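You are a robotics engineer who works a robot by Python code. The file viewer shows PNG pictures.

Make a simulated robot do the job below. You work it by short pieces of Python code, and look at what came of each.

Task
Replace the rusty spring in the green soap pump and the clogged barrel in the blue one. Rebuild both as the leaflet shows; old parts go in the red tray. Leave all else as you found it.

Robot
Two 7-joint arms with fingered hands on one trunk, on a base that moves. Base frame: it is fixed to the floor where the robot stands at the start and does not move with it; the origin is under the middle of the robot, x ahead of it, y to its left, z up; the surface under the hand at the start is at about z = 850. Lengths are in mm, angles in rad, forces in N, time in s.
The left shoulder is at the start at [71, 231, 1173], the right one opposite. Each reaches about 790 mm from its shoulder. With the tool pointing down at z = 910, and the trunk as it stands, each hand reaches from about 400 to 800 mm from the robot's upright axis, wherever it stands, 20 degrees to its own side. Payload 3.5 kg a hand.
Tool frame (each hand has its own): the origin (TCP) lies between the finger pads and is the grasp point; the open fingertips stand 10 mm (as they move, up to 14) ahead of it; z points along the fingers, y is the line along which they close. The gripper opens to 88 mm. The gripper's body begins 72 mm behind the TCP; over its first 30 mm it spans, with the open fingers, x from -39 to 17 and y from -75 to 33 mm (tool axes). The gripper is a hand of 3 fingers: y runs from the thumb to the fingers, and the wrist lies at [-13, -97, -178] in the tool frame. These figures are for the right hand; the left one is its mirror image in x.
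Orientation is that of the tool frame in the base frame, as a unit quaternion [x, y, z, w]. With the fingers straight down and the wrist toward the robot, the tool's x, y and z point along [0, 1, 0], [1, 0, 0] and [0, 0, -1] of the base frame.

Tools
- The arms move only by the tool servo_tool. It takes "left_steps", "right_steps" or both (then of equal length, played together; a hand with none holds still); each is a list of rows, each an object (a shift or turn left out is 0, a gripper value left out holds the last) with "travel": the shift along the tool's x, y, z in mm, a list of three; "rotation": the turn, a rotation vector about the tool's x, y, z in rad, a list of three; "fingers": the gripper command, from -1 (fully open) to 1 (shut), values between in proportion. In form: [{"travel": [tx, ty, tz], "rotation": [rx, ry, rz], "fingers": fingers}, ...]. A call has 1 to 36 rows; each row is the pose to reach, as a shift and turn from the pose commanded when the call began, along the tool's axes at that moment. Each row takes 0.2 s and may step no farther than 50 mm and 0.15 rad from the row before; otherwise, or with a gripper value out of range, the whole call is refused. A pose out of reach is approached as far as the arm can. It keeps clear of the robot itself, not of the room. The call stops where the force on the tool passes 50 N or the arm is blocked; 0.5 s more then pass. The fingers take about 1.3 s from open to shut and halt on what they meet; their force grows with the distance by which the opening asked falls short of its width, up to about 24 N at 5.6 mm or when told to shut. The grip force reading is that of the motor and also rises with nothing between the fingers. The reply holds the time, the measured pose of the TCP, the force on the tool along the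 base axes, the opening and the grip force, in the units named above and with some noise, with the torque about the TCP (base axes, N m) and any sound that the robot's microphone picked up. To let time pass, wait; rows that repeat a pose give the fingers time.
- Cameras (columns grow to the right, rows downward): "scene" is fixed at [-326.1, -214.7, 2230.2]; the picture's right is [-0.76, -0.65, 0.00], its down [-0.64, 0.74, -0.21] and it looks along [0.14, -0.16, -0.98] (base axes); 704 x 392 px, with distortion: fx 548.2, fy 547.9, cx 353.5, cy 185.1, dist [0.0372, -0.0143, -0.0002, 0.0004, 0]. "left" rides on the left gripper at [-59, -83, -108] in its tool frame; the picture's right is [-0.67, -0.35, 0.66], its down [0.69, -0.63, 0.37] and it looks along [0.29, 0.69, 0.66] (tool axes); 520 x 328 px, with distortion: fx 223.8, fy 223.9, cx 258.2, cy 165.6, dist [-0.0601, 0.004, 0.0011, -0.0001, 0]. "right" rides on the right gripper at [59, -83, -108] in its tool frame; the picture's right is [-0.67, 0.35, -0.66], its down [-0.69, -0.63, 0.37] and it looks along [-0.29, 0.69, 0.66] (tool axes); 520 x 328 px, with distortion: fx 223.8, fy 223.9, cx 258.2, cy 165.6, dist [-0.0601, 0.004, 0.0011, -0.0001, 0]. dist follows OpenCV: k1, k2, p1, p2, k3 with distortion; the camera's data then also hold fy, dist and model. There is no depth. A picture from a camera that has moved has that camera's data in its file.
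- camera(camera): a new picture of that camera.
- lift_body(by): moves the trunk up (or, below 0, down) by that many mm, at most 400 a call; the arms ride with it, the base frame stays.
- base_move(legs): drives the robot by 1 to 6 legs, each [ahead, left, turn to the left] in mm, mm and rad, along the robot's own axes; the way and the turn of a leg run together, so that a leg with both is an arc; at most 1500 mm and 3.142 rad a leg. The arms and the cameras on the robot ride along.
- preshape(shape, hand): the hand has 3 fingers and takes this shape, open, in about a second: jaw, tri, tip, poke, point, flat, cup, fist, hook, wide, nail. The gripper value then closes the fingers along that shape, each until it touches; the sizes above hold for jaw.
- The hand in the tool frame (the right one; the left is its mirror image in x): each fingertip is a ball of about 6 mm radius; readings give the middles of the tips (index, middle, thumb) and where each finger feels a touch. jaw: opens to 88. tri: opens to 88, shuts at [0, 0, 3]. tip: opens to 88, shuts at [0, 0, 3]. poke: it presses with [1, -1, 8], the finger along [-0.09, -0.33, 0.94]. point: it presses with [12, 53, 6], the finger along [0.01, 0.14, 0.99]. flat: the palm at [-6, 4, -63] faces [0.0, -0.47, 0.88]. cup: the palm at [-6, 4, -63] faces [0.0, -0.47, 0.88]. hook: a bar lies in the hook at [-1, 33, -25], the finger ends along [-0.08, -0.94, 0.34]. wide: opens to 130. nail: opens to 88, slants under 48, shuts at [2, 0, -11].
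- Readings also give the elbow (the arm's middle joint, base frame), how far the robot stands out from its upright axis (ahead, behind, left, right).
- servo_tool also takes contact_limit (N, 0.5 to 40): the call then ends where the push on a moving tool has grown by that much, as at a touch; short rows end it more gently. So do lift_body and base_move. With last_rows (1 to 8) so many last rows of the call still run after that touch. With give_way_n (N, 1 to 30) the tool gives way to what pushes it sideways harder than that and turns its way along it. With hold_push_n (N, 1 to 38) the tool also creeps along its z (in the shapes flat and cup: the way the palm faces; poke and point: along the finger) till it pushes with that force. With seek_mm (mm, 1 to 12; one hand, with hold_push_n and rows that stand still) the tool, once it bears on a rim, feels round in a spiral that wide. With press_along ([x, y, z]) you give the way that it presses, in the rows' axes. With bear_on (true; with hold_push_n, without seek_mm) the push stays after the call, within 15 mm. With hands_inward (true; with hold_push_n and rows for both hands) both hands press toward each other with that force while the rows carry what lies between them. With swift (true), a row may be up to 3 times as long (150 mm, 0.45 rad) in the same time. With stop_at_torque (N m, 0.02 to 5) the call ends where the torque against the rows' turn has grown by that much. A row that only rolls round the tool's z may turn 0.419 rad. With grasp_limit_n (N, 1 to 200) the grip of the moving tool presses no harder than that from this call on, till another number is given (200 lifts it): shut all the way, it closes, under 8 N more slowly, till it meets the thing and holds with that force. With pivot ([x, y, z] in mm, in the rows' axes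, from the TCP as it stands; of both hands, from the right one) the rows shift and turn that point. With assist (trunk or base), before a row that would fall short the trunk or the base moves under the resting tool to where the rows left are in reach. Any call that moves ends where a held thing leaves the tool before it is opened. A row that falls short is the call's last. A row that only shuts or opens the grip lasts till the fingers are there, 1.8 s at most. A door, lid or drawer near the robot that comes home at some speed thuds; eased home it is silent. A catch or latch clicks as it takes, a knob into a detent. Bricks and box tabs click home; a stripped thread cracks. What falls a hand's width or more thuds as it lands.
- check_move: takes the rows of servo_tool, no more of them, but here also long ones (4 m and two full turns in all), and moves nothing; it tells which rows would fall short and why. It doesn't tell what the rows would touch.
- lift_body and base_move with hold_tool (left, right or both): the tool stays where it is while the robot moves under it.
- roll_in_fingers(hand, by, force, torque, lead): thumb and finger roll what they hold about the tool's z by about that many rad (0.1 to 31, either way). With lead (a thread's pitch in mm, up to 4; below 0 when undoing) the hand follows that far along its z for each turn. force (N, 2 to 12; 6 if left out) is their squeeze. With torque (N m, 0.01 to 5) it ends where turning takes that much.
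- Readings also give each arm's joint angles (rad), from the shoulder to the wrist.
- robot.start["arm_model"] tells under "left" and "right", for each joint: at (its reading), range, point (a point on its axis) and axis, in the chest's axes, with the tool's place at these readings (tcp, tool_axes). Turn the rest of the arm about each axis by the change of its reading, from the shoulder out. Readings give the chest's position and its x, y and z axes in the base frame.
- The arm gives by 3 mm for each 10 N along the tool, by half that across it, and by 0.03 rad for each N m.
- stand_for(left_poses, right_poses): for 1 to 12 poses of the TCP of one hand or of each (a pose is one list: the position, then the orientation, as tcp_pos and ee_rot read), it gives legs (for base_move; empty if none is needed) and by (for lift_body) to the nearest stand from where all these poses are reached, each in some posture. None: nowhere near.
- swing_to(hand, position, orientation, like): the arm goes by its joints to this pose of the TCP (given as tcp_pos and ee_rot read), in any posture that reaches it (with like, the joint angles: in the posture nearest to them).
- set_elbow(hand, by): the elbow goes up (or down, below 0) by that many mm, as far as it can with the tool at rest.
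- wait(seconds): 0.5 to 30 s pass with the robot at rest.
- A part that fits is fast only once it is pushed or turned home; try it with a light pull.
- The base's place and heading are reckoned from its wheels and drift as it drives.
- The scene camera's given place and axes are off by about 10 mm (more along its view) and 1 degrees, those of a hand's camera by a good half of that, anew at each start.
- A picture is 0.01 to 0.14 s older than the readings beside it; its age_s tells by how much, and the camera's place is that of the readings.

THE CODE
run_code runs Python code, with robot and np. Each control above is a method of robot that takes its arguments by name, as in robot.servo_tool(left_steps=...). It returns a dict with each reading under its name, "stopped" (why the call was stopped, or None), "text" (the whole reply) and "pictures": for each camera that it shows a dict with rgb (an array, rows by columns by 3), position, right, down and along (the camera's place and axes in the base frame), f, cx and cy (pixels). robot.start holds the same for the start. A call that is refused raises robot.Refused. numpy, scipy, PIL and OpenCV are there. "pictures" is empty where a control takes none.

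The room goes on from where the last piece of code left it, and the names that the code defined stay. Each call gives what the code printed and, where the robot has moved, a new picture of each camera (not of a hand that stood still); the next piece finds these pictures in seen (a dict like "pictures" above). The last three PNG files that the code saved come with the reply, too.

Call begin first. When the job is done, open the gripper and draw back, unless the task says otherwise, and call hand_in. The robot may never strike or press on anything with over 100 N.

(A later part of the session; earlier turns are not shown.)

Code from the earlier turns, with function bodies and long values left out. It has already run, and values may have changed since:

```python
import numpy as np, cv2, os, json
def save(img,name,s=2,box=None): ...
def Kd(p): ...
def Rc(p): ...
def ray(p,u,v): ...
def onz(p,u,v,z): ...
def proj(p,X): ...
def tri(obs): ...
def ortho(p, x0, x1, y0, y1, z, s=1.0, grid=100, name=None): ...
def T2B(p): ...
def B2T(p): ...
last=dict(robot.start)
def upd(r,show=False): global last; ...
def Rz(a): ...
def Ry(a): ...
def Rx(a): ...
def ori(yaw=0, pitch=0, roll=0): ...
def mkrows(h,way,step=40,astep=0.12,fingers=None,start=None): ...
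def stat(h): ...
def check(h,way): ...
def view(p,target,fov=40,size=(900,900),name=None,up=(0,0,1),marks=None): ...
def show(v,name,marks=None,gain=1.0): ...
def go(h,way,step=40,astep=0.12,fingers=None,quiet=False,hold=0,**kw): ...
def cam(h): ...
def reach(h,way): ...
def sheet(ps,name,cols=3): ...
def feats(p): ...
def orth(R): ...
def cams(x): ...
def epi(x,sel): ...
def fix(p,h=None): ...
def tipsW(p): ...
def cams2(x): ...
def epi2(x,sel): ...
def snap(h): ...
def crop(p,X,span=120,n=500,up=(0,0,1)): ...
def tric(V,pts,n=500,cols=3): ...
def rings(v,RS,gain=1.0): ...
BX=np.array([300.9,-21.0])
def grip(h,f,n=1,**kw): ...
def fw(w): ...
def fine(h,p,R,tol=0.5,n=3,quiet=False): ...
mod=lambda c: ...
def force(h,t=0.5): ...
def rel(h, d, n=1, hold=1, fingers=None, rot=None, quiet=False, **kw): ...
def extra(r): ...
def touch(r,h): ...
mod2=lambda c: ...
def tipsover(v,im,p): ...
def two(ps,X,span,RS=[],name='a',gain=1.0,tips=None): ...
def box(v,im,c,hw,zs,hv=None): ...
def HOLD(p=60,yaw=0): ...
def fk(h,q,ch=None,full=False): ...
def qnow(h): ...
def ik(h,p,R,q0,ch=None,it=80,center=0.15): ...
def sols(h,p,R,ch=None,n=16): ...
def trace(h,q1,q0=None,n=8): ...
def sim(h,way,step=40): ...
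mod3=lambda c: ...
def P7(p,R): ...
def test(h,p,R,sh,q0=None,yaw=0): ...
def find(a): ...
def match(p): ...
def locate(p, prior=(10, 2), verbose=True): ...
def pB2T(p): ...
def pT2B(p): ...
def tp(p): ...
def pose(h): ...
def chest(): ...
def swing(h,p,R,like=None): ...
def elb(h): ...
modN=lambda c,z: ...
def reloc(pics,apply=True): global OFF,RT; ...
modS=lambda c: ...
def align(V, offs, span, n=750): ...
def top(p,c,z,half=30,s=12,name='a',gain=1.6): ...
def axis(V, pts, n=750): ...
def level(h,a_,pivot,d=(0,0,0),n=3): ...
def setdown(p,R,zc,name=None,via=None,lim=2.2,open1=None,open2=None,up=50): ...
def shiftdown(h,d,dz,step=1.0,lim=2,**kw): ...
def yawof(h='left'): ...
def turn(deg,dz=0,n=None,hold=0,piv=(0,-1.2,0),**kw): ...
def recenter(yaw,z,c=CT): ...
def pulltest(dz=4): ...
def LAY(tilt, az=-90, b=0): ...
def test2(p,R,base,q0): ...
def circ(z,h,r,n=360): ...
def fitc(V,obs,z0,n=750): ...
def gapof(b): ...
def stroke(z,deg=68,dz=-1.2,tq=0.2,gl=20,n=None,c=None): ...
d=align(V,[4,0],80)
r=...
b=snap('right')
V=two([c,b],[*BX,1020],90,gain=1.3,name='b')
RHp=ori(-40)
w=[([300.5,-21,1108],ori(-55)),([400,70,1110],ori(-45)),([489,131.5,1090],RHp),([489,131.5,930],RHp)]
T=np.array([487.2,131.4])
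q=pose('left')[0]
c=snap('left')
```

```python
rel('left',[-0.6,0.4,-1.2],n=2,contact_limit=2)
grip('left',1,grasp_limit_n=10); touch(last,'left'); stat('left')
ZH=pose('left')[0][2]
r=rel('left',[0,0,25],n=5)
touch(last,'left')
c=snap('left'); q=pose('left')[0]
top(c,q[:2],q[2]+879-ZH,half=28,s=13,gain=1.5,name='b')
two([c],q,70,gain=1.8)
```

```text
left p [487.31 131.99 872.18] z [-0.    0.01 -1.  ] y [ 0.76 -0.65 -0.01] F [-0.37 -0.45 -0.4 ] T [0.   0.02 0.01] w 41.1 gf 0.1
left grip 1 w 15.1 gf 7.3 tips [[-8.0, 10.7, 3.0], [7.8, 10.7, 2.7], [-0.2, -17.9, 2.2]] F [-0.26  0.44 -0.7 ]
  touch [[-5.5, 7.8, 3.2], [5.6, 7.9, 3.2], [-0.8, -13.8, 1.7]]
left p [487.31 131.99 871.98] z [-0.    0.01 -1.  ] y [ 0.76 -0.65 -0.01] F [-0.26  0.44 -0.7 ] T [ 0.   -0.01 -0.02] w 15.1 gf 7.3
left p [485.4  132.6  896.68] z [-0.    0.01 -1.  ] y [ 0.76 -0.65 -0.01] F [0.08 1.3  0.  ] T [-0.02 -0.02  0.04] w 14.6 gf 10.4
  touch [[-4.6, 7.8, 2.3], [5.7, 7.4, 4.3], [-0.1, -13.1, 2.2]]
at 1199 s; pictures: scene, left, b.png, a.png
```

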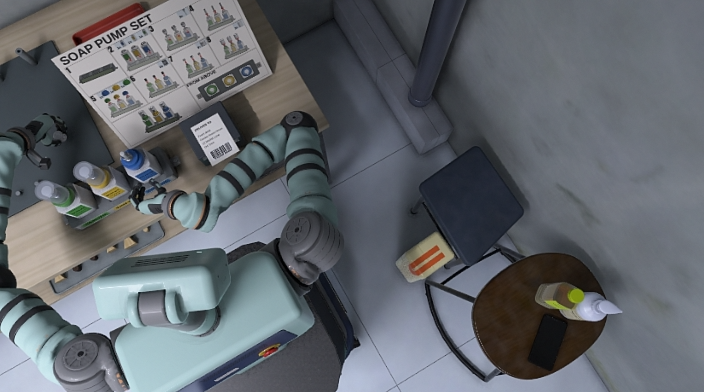

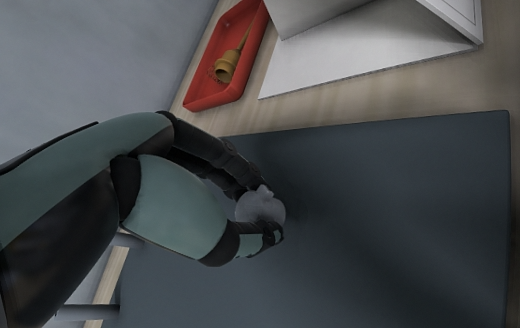

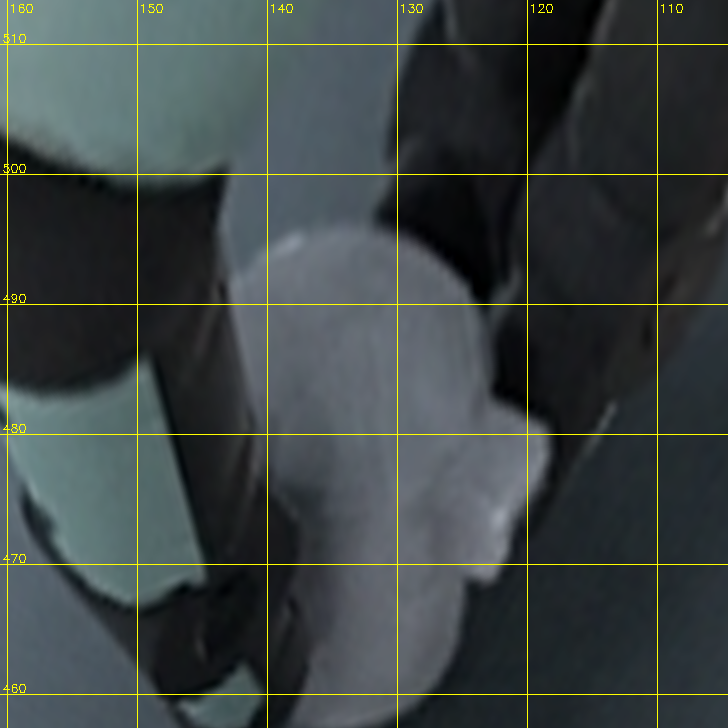

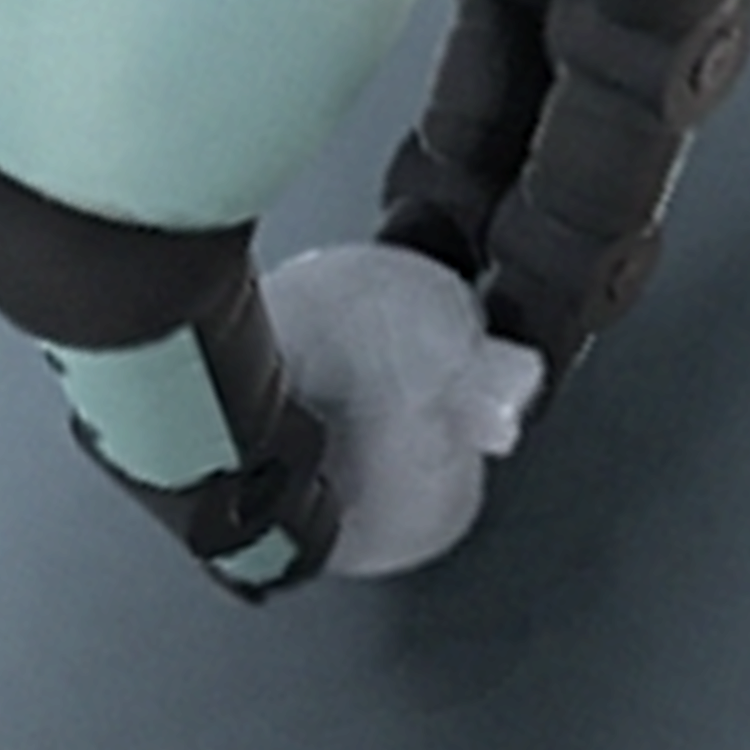

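```python
RH2=ori(-98)
q=pose('left')[0]
tg=np.array([300.5,-19.5,0])+1.8*RH2[:,1]
w=[([q[0],q[1],1090],RHp),([400,70,1112],ori(-70)),([tg[0],tg[1],1110],RH2)]
print(reach('left',w+[([tg[0],tg[1],1040],RH2)]),tg)
go('left',w,step=35,quiet=True)
go('left',([tg[0],tg[1],1085],RH2),step=12,hold=1,quiet=True)
q=pose('left')[0]
rel('left',[tg[0]-q[0],tg[1]-q[1],1068-q[2]],n=4,contact_limit=2)
c=snap('left'); b=snap('right')
V=two([c,b],[*BX,1050],80,gain=1.3)
q=pose('left')[0]
top(c,q[:2],q[2]+879-ZH,half=28,s=13,gain=1.5,name='b')
```

```text
True [300.25 -21.28   0.  ]
left p [ 300.76  -21.15 1070.58] z [ 0. -0. -1.] y [-0.14 -0.99  0.  ] F [-0.36  0.72  0.2 ] T [-0.01 -0.01  0.01] w 14.3 gf 10.2
at 1206 s; pictures: scene, left, a.png, b.png
```

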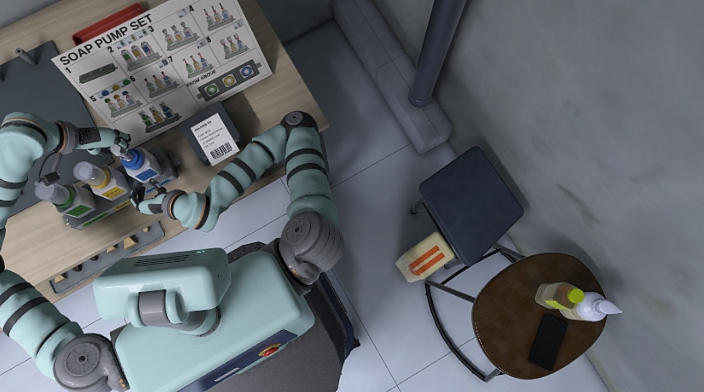

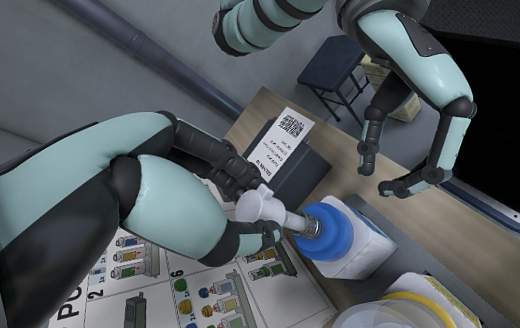

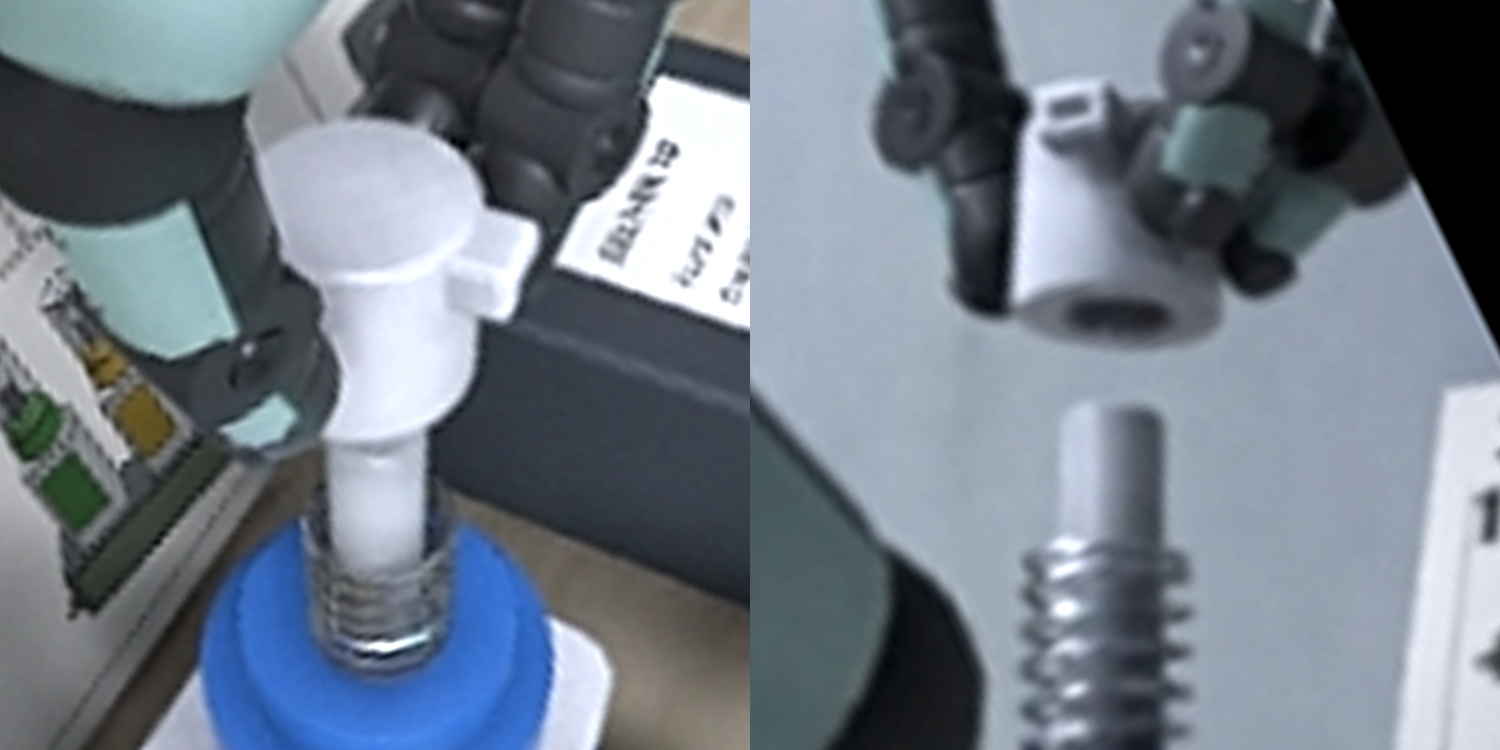

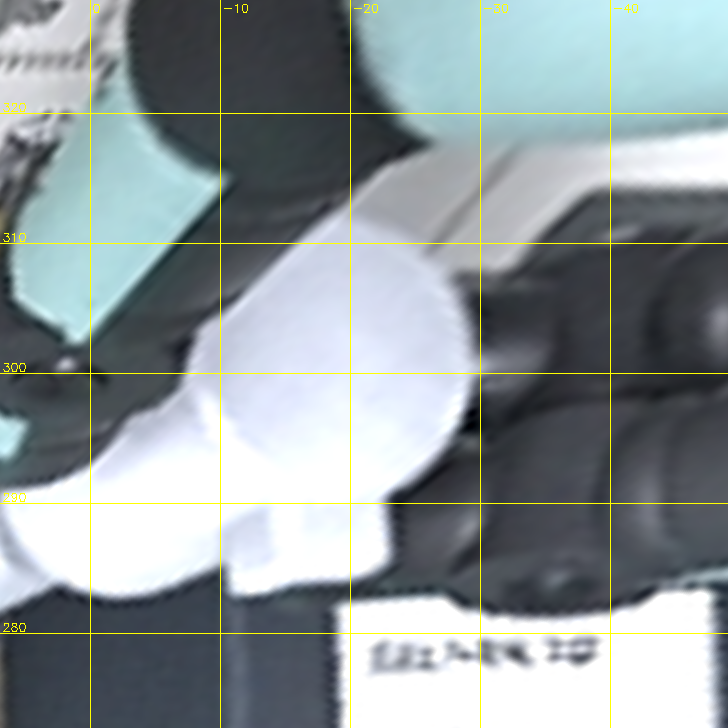

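```python
a_,at=axis(V,[((371,370),(367,195)),((1117,312),(1122,130))])
d=align(V,[-7,4],80)
zb=pose('left')[0][2]-14
level('left',a_,at(zb),d=(d[0],d[1],-5))
c=snap('left'); b=snap('right')
V=two([c,b],[*BX,1050],80,gain=1.15)
```

```text
axis [ 2.36 -1.66 99.96] tilt 1.7 deg
shift [-0.88  0.07]
left p [ 299.07  -20.57 1063.48] z [ 0.03 -0.02 -1.  ] y [-0.14 -0.99  0.02] F [-0.78 -0.49 -0.4 ] T [-0.    0.01 -0.04] w 14.3 gf 10.1
   err 2.5 mm 0.1 deg
at 1207 s; pictures: scene, left, a.png
```

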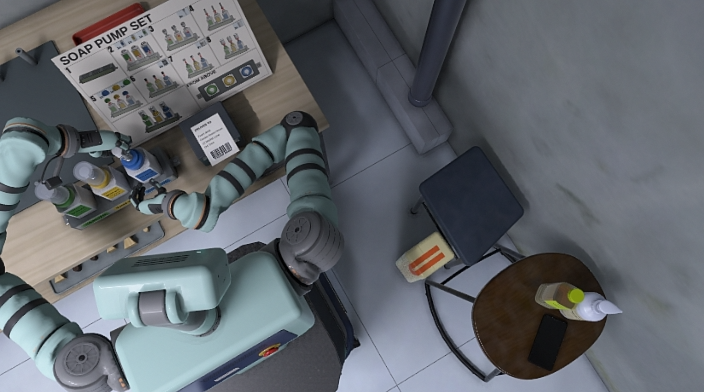

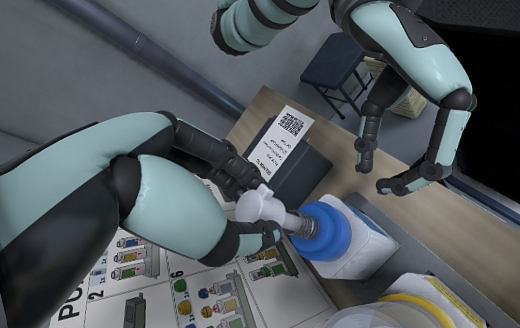

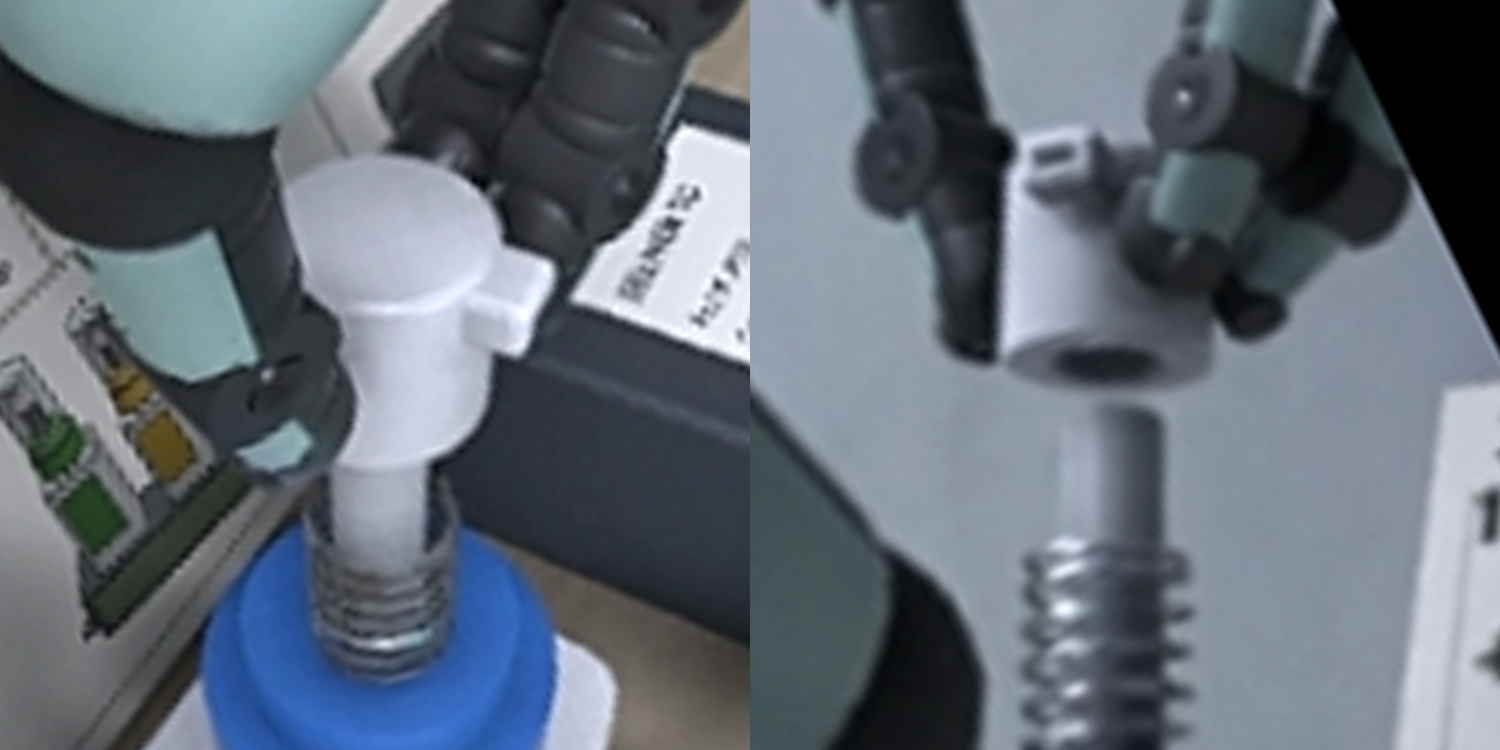

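```python
d=align(V,[3,-7],80)
r=shiftdown('left',d,16,step=0.7,lim=2.0)
c=snap('left'); b=snap('right')
V=two([c,b],[*BX,1040],80,gain=1.15)
```

```text
shift [ 0.67 -0.52]
STOPPED: stopped in row 17 (left hand): the force on the tool changed by as much as was asked; the commanded pose now lies on the row's line, as far along as the tool got
left p [ 299.3   -20.92 1054.88] z [ 0.03 -0.02 -1.  ] y [-0.14 -0.99  0.01] F [ 0.76 -0.37  1.  ] T [ 0.   -0.01 -0.02] w 14.4 gf 10.4
  F [-0.08 -0.07 -0.02]
at 1213 s; pictures: scene, left, a.png
```

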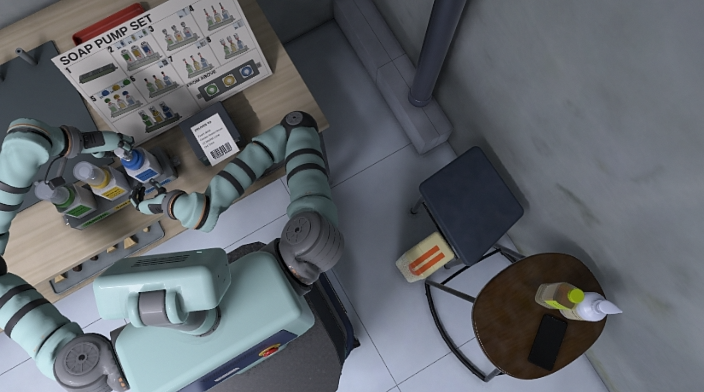

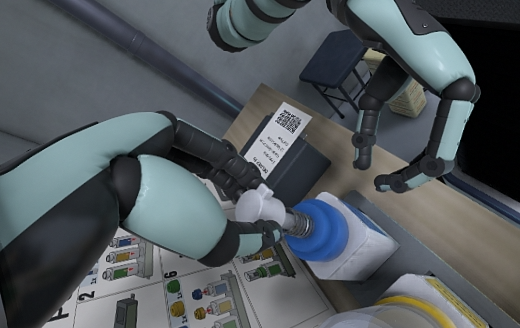

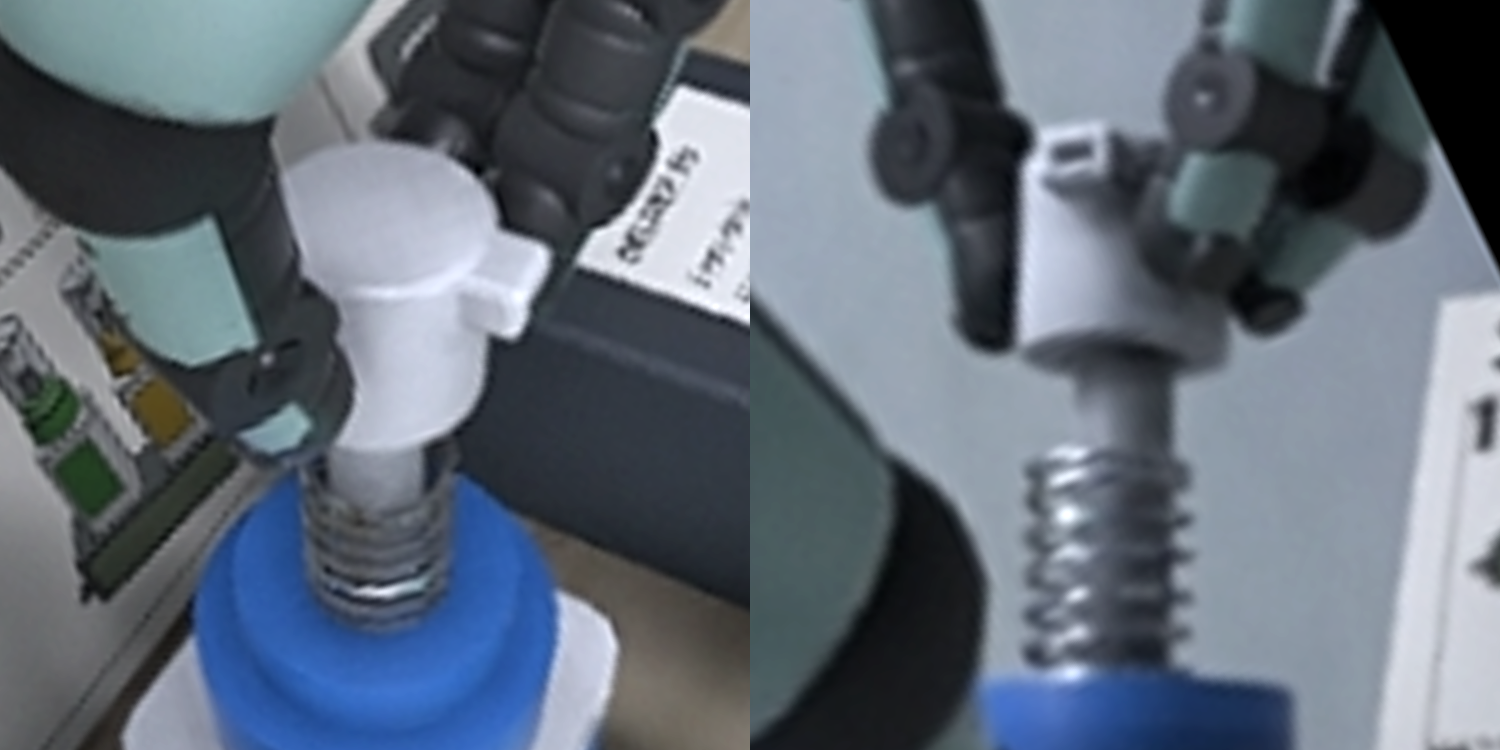

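```python
r=shiftdown('left',(0,0),12,step=0.7,lim=3.5)
for i in range(10):
    r=rel('left',[0,0,-1.0],n=2,hold=2,quiet=True)
    f=B2T(r['left_mean force']) if 'left_mean force' in r else force('left')
    print(pose('left')[0],f,last['left_grip_width'])
    if 'snap' in r['text'] or 'click' in r['text'] or f[2]>13: break
c=snap('left'); b=snap('right')
V=two([c,b],[*BX,1035],80,gain=1.15)
```

```text
STOPPED: stopped in row 7 (left hand): the force on the tool changed by as much as was asked; the commanded pose now lies on the row's line, as far along as the tool got
left p [ 299.12  -21.62 1053.18] z [ 0.03 -0.02 -1.  ] y [-0.14 -0.99  0.01] F [-0.07  0.19  0.5 ] T [-0.03 -0.01 -0.02] w 14.6 gf 10.2
  F [-0.01 -0.06  1.  ]
[ 300.42  -21.69 1053.58] [ 0.01 -0.02  2.61] 14.5
[ 301.2   -20.89 1052.78] [ 0.26 -0.25  3.34] 14.5
[ 300.94  -20.77 1052.58] [-0.23  0.24  3.96] 14.5
[ 300.88  -20.9  1051.28] [-0.33  0.1   2.93] 14.5
[ 300.65  -22.67 1050.78] [-0.7  -0.27  3.34] 14.5
[ 301.01  -21.27 1049.88] [ 0.43 -0.3   4.65] 14.5
[ 301.04  -20.74 1049.38] [0.33 0.11 5.75] 14.5
[ 299.36  -20.48 1049.78] [ 0.17 -0.18  6.7 ] 14.5
[ 300.08  -19.8  1048.28] [ 0.14 -0.36  7.34] 14.6
[ 299.99  -20.78 1046.58] [-0.03  0.06  7.38] 15.2
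at 1225 s; pictures: scene, left, a.png
```

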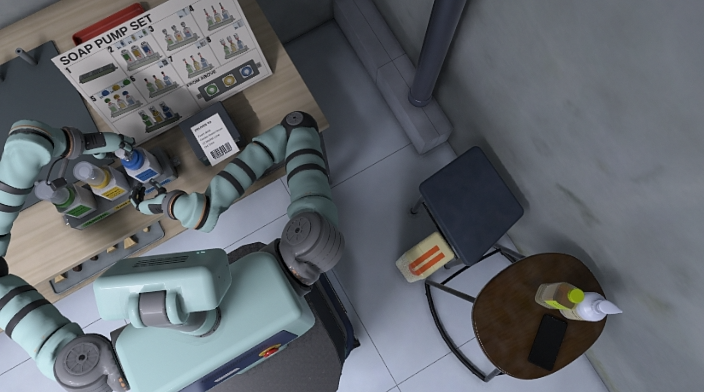

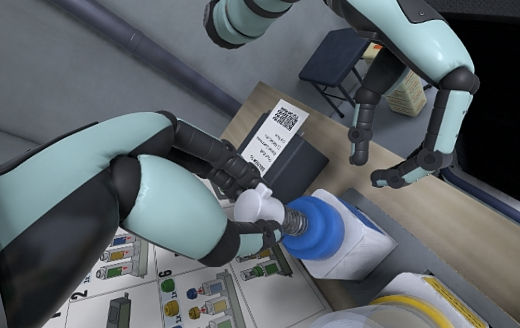

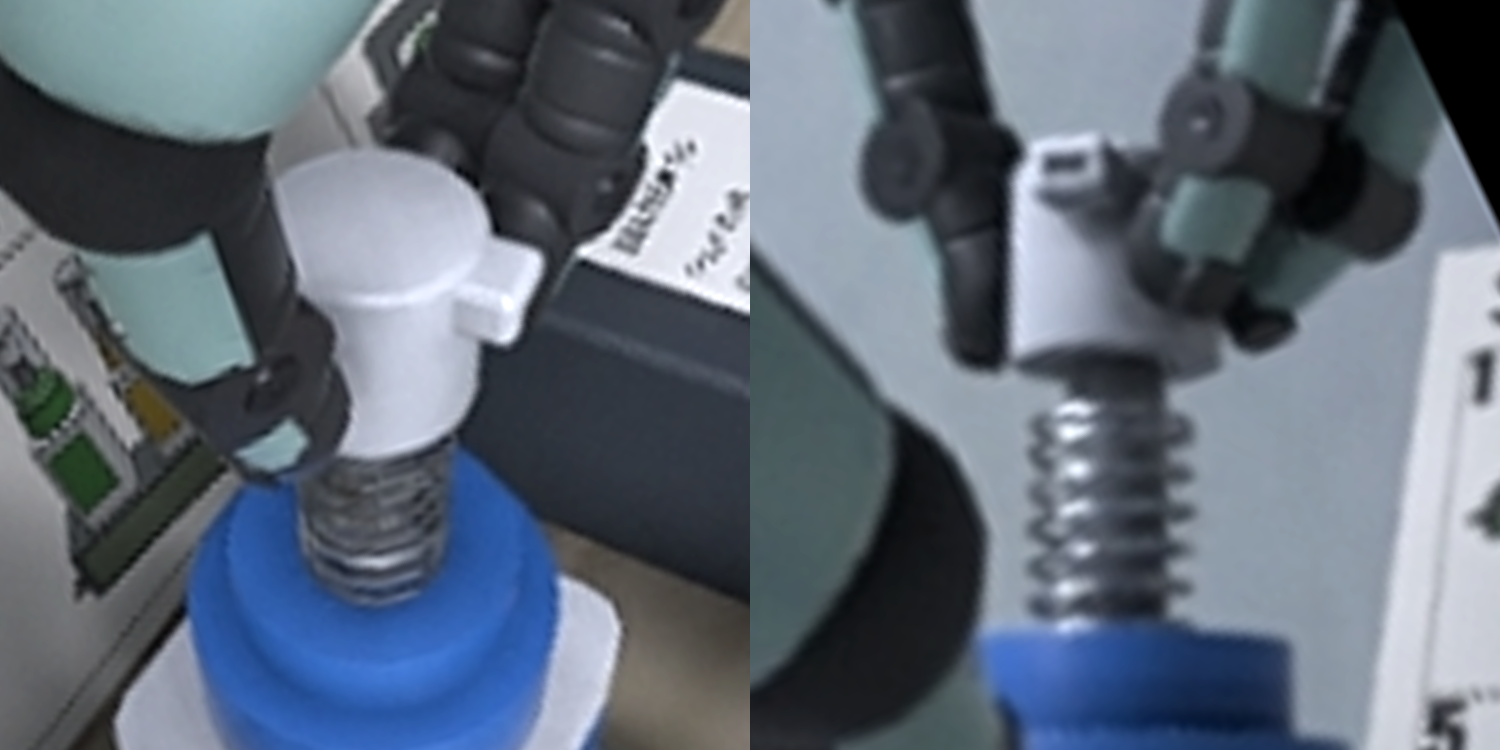

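```python
grip('left',1,grasp_limit_n=16)
for i in range(9):
    r=rel('left',[0,0,-1.0],n=2,hold=2,quiet=True)
    f=B2T(r['left_mean force']) if 'left_mean force' in r else force('left')
    print(pose('left')[0],f,last['left_grip_width'])
    if 'snap' in r['text'] or 'click' in r['text'] or f[2]>15: break
c=snap('left'); b=snap('right')
V=two([c,b],[*BX,1035],80,gain=1.15)
```

```text
left grip 1 w 13.6 gf 16.0 tips [[-7.8, 10.3, 3.1], [7.6, 11.3, 3.9], [0.0, -15.8, 2.1]] F [0.06 0.13 8.  ]
[ 299.83  -20.31 1046.18] [-0.33 -0.27  8.31] 13.8
[ 299.6   -21.77 1046.08] [-0.47  0.29 10.1 ] 13.8
[ 299.95  -22.18 1046.38] [-0.04 -0.2  10.72] 13.8
  > heard: snap
[ 301.27  -21.71 1043.28] [-0.71  0.25  7.85] 13.7
at 1231 s; pictures: scene, left, a.png
```

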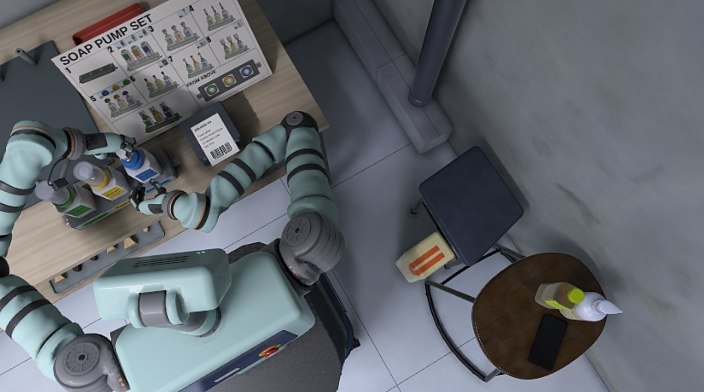

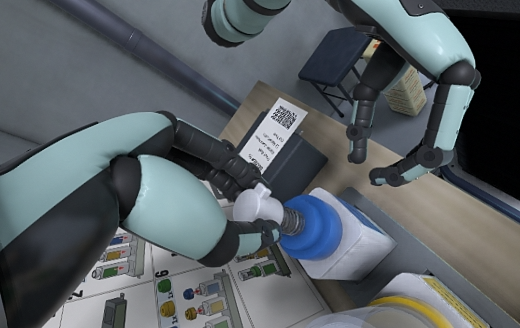

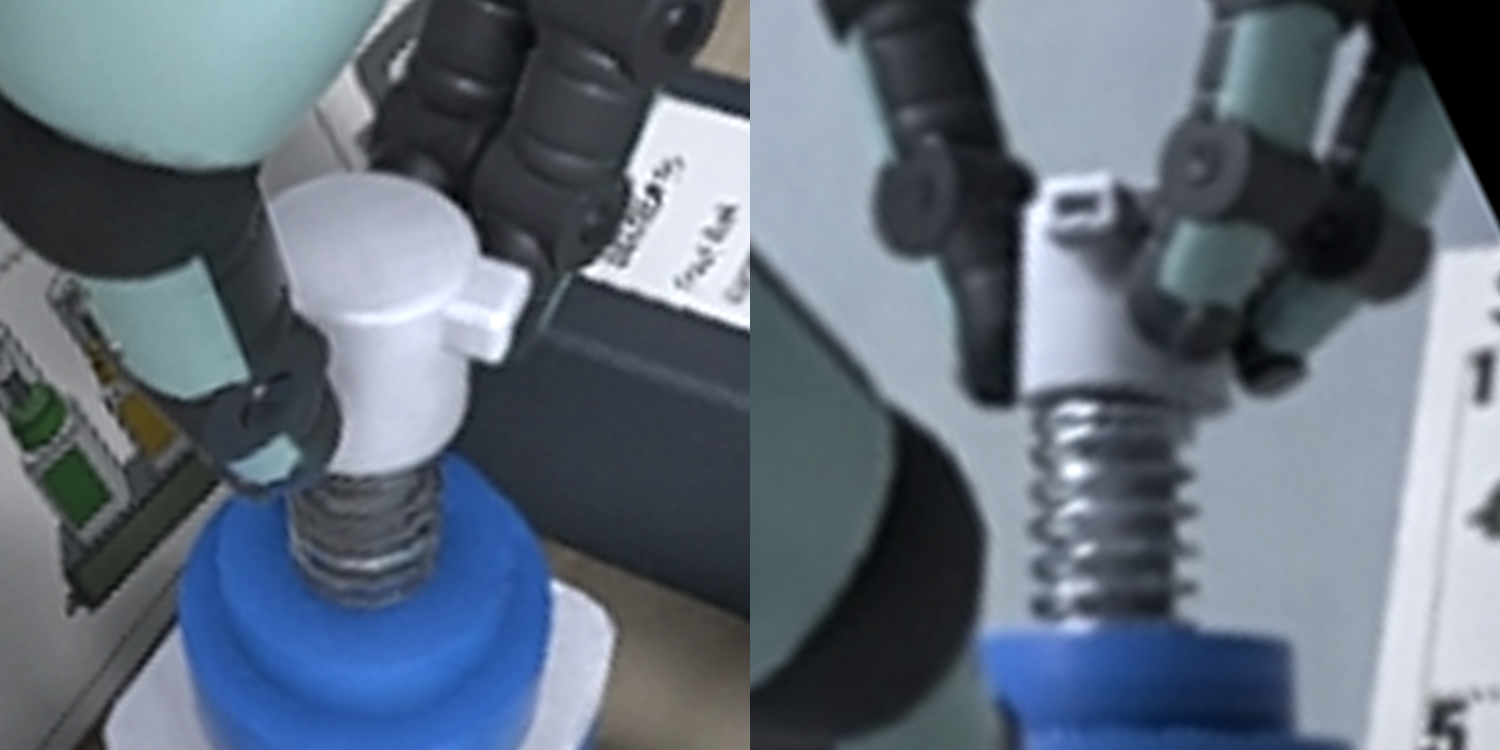

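```python
rel('left',[0,0,3.5],n=3,quiet=True); print(pose('left')[0],force('left'))
c=snap('left'); q=pose('left')[0]
top(c,q[:2],1053,half=28,s=13,gain=1.1,name='b')
z0=q[2]
for dz in (10,6,4):
    rel('left',[0,0,dz],n=4,quiet=True,contact_limit=4); print(pose('left')[0],force('left',1))
c=snap('left'); b=snap('right')
V=two([c,b],[*BX,1010],160,gain=1.15)
```

```text
[ 300.43  -20.52 1045.18] [-0.7  -0.13  2.08]
[ 299.81  -21.16 1053.48] [ 0.15 -0.17 -0.06]
[ 300.74  -19.57 1060.38] [ 0.08 -0.22 -0.25]
[ 300.22  -20.81 1063.28] [-0.41  0.05 -0.86]
at 1241 s; pictures: scene, left, b.png, a.png
```

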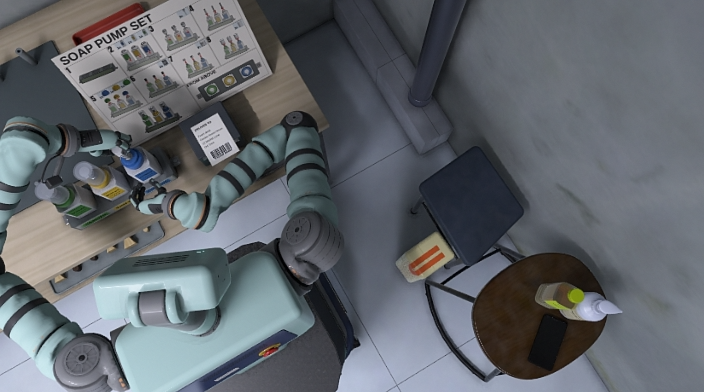

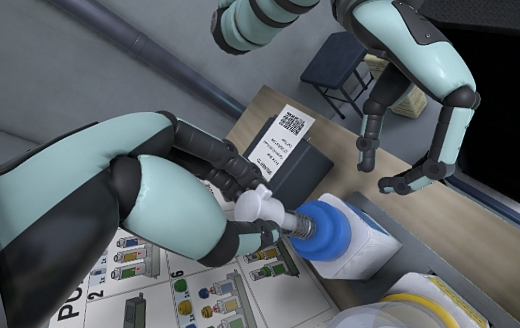

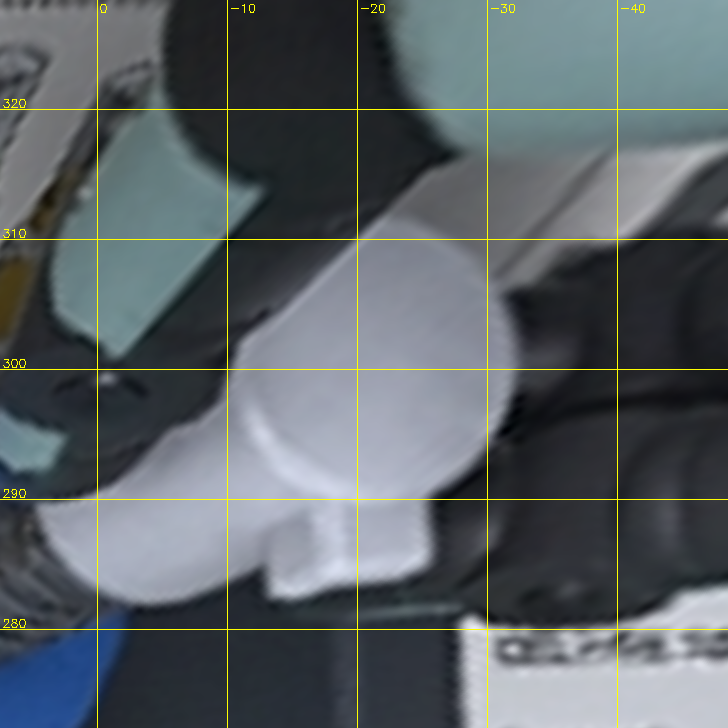

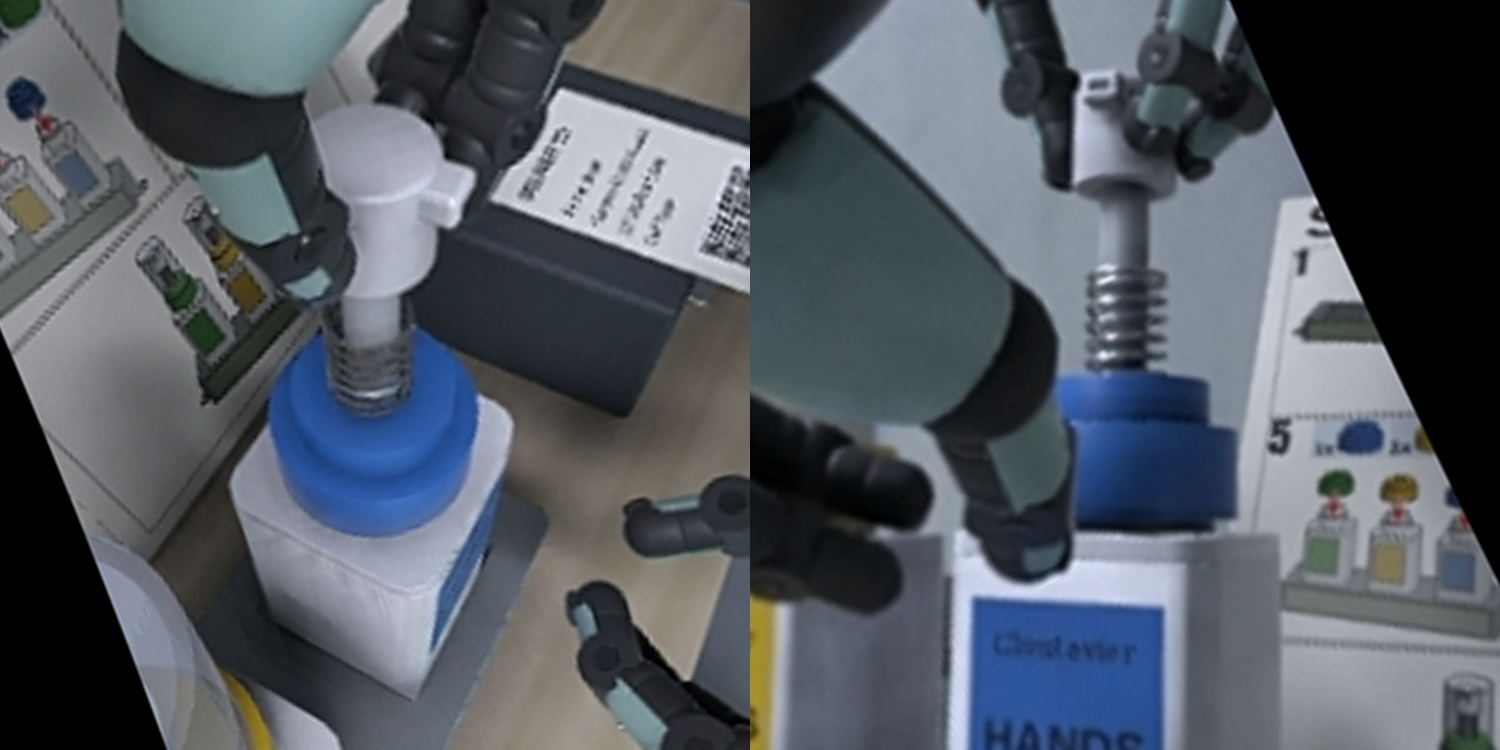

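```python
rel('left',[0,0,-8],n=6,quiet=True,contact_limit=3); print(pose('left')[0],force('left'))
turn(-3,0,n=2,piv=(0,-2,0))
r=rel('left',[0,0,-14],n=14,hold=0,contact_limit=2); print(force('left'))
grip('left',fw(28)); grip('left',fw(42))
rel('left',[0,0,60],n=6,contact_limit=3)
go('left',([300.5,-21,1112],ori(-50)),quiet=True)
c=snap('left'); b=snap('right')
V=two([c,b],[*BX,1015],130,gain=1.15)
top(c,(300,-21),1053,half=28,s=13,gain=1.1,name='b')
```

```text
[ 299.9   -21.13 1055.98] [ 0.03  0.18 -0.1 ]
yaw -100.8 p [ 299.8   -20.53 1054.78] F [-0.76  0.05  0.5 ] T [-0.01  0.01  0.03] w 13.2
STOPPED: stopped in row 13 (left hand): the force on the tool changed by as much as was asked; the commanded pose now lies on the row's line, as far along as the tool got
left p [ 299.8   -20.53 1044.38] z [ 0.02 -0.02 -1.  ] y [-0.19 -0.98  0.01] F [-0.97 -0.55  1.4 ] T [-0.04  0.01  0.01] w 13.3 gf 14.2
[-0.23 -0.39  1.21]
left grip 0.36 w 29.2 gf 0.0 tips [[-6.4, 20.5, 2.5], [8.4, 20.2, 3.0], [0.7, -20.7, 2.1]] F [0.27 0.73 1.  ]
left grip 0.05 w 41.0 gf 0.0 tips [[-6.2, 26.5, 3.3], [7.5, 26.9, 2.6], [0.3, -27.6, 2.2]] F [ 0.11  0.89 -0.1 ]
left p [ 300.82  -21.02 1106.18] z [ 0.02 -0.02 -1.  ] y [-0.19 -0.98  0.01] F [0.34 0.23 0.4 ] T [ 0.02 -0.03 -0.03] w 40.9 gf 0.0
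at 1255 s; pictures: scene, left, a.png, b.png
```

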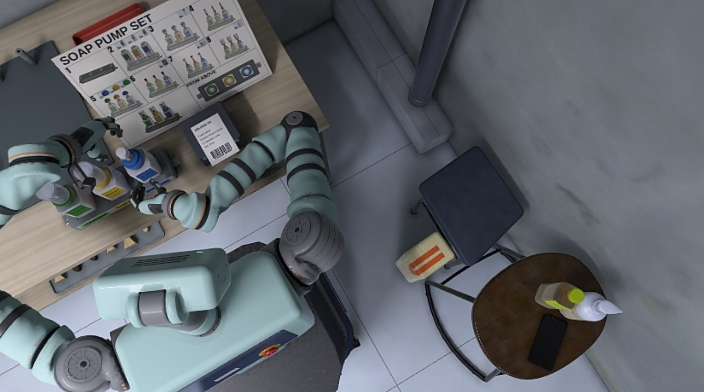

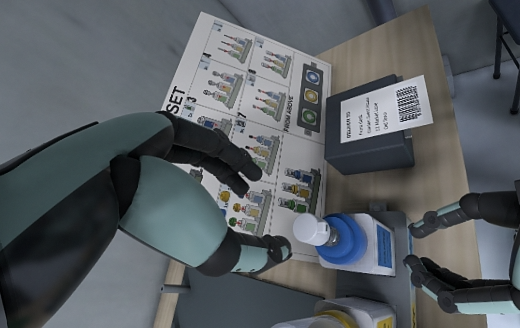

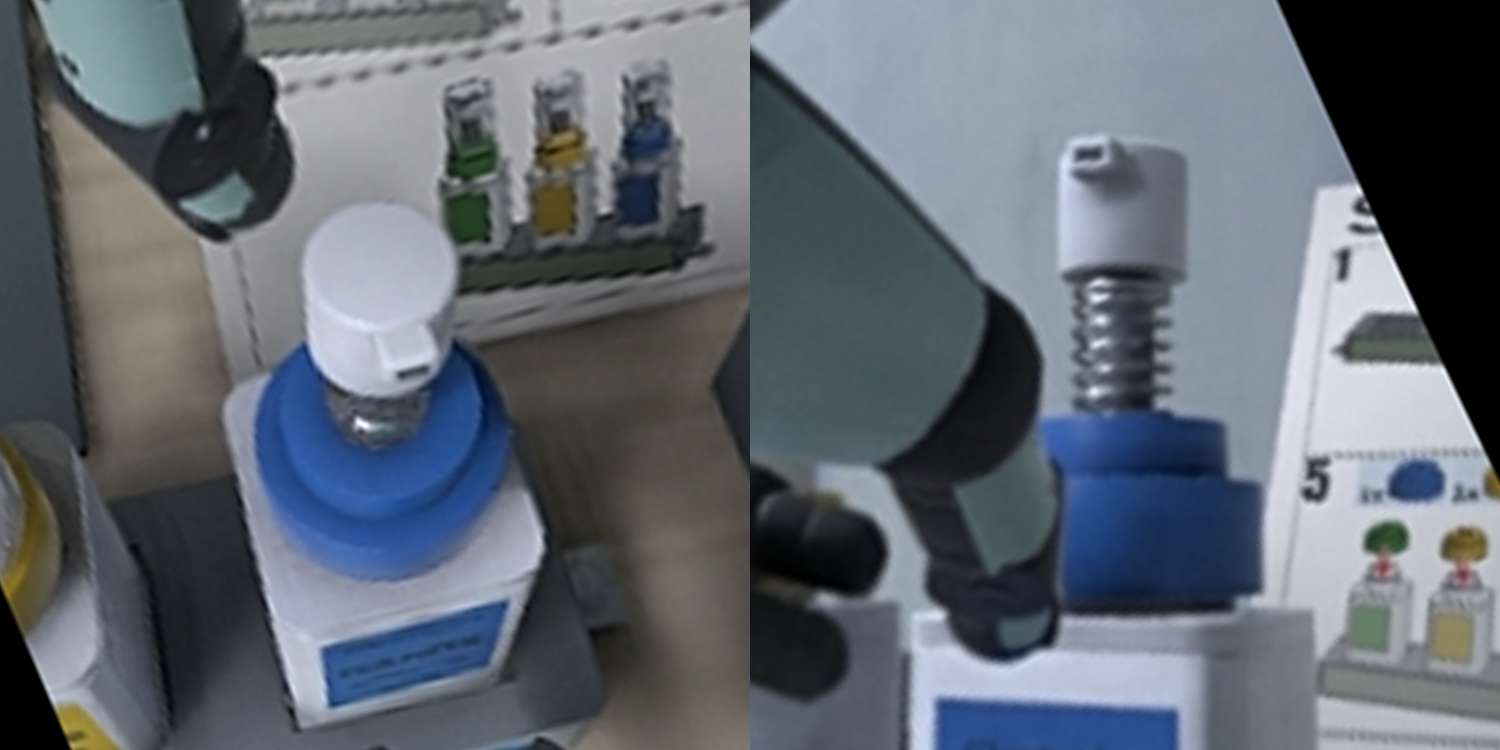

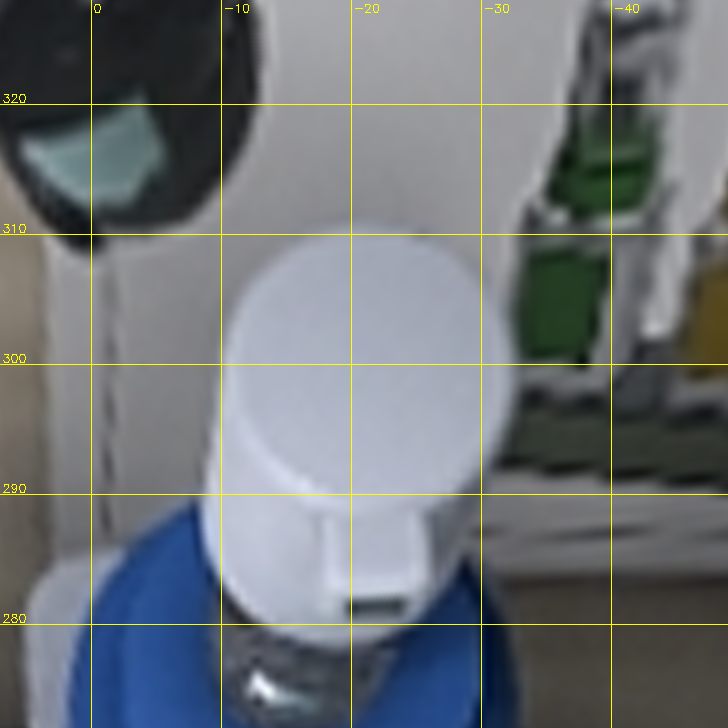

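```python
RK=ori(-15)
w=[([400,70,1115],ori(-40)),([484,342,1110],RK),([484,342,975],RK)]
print(reach('left',w+[([484,342,896],RK)]))
go('left',w,step=35,fingers=fw(64),quiet=True)
fine('left',np.array([484,342,950]),RK)
c=snap('left')
top(c,(484,342),920,half=40,s=9,gain=1.6)
top(c,(484,342),858,half=40,s=9,gain=1.6,name='b')
two([c],[484,342,890],110,gain=1.6,name='c')
```

```text
True
left p [481.86 343.62 977.58] z [-0.    0.01 -1.  ] y [ 0.97 -0.26 -0.01] F [ 0.32  0.   -0.6 ] T [ 0.   -0.01  0.06] w 62.7 gf 0.1
   err 3.7 mm 0.5 deg
left p [483.11 342.15 950.78] z [ 0.  0. -1.] y [ 0.97 -0.26  0.  ] F [ 0.35 -0.09 -0.1 ] T [-0.01  0.04  0.02] w 62.7 gf 0.1
at 1263 s; pictures: scene, left, a.png, b.png, c.png
```

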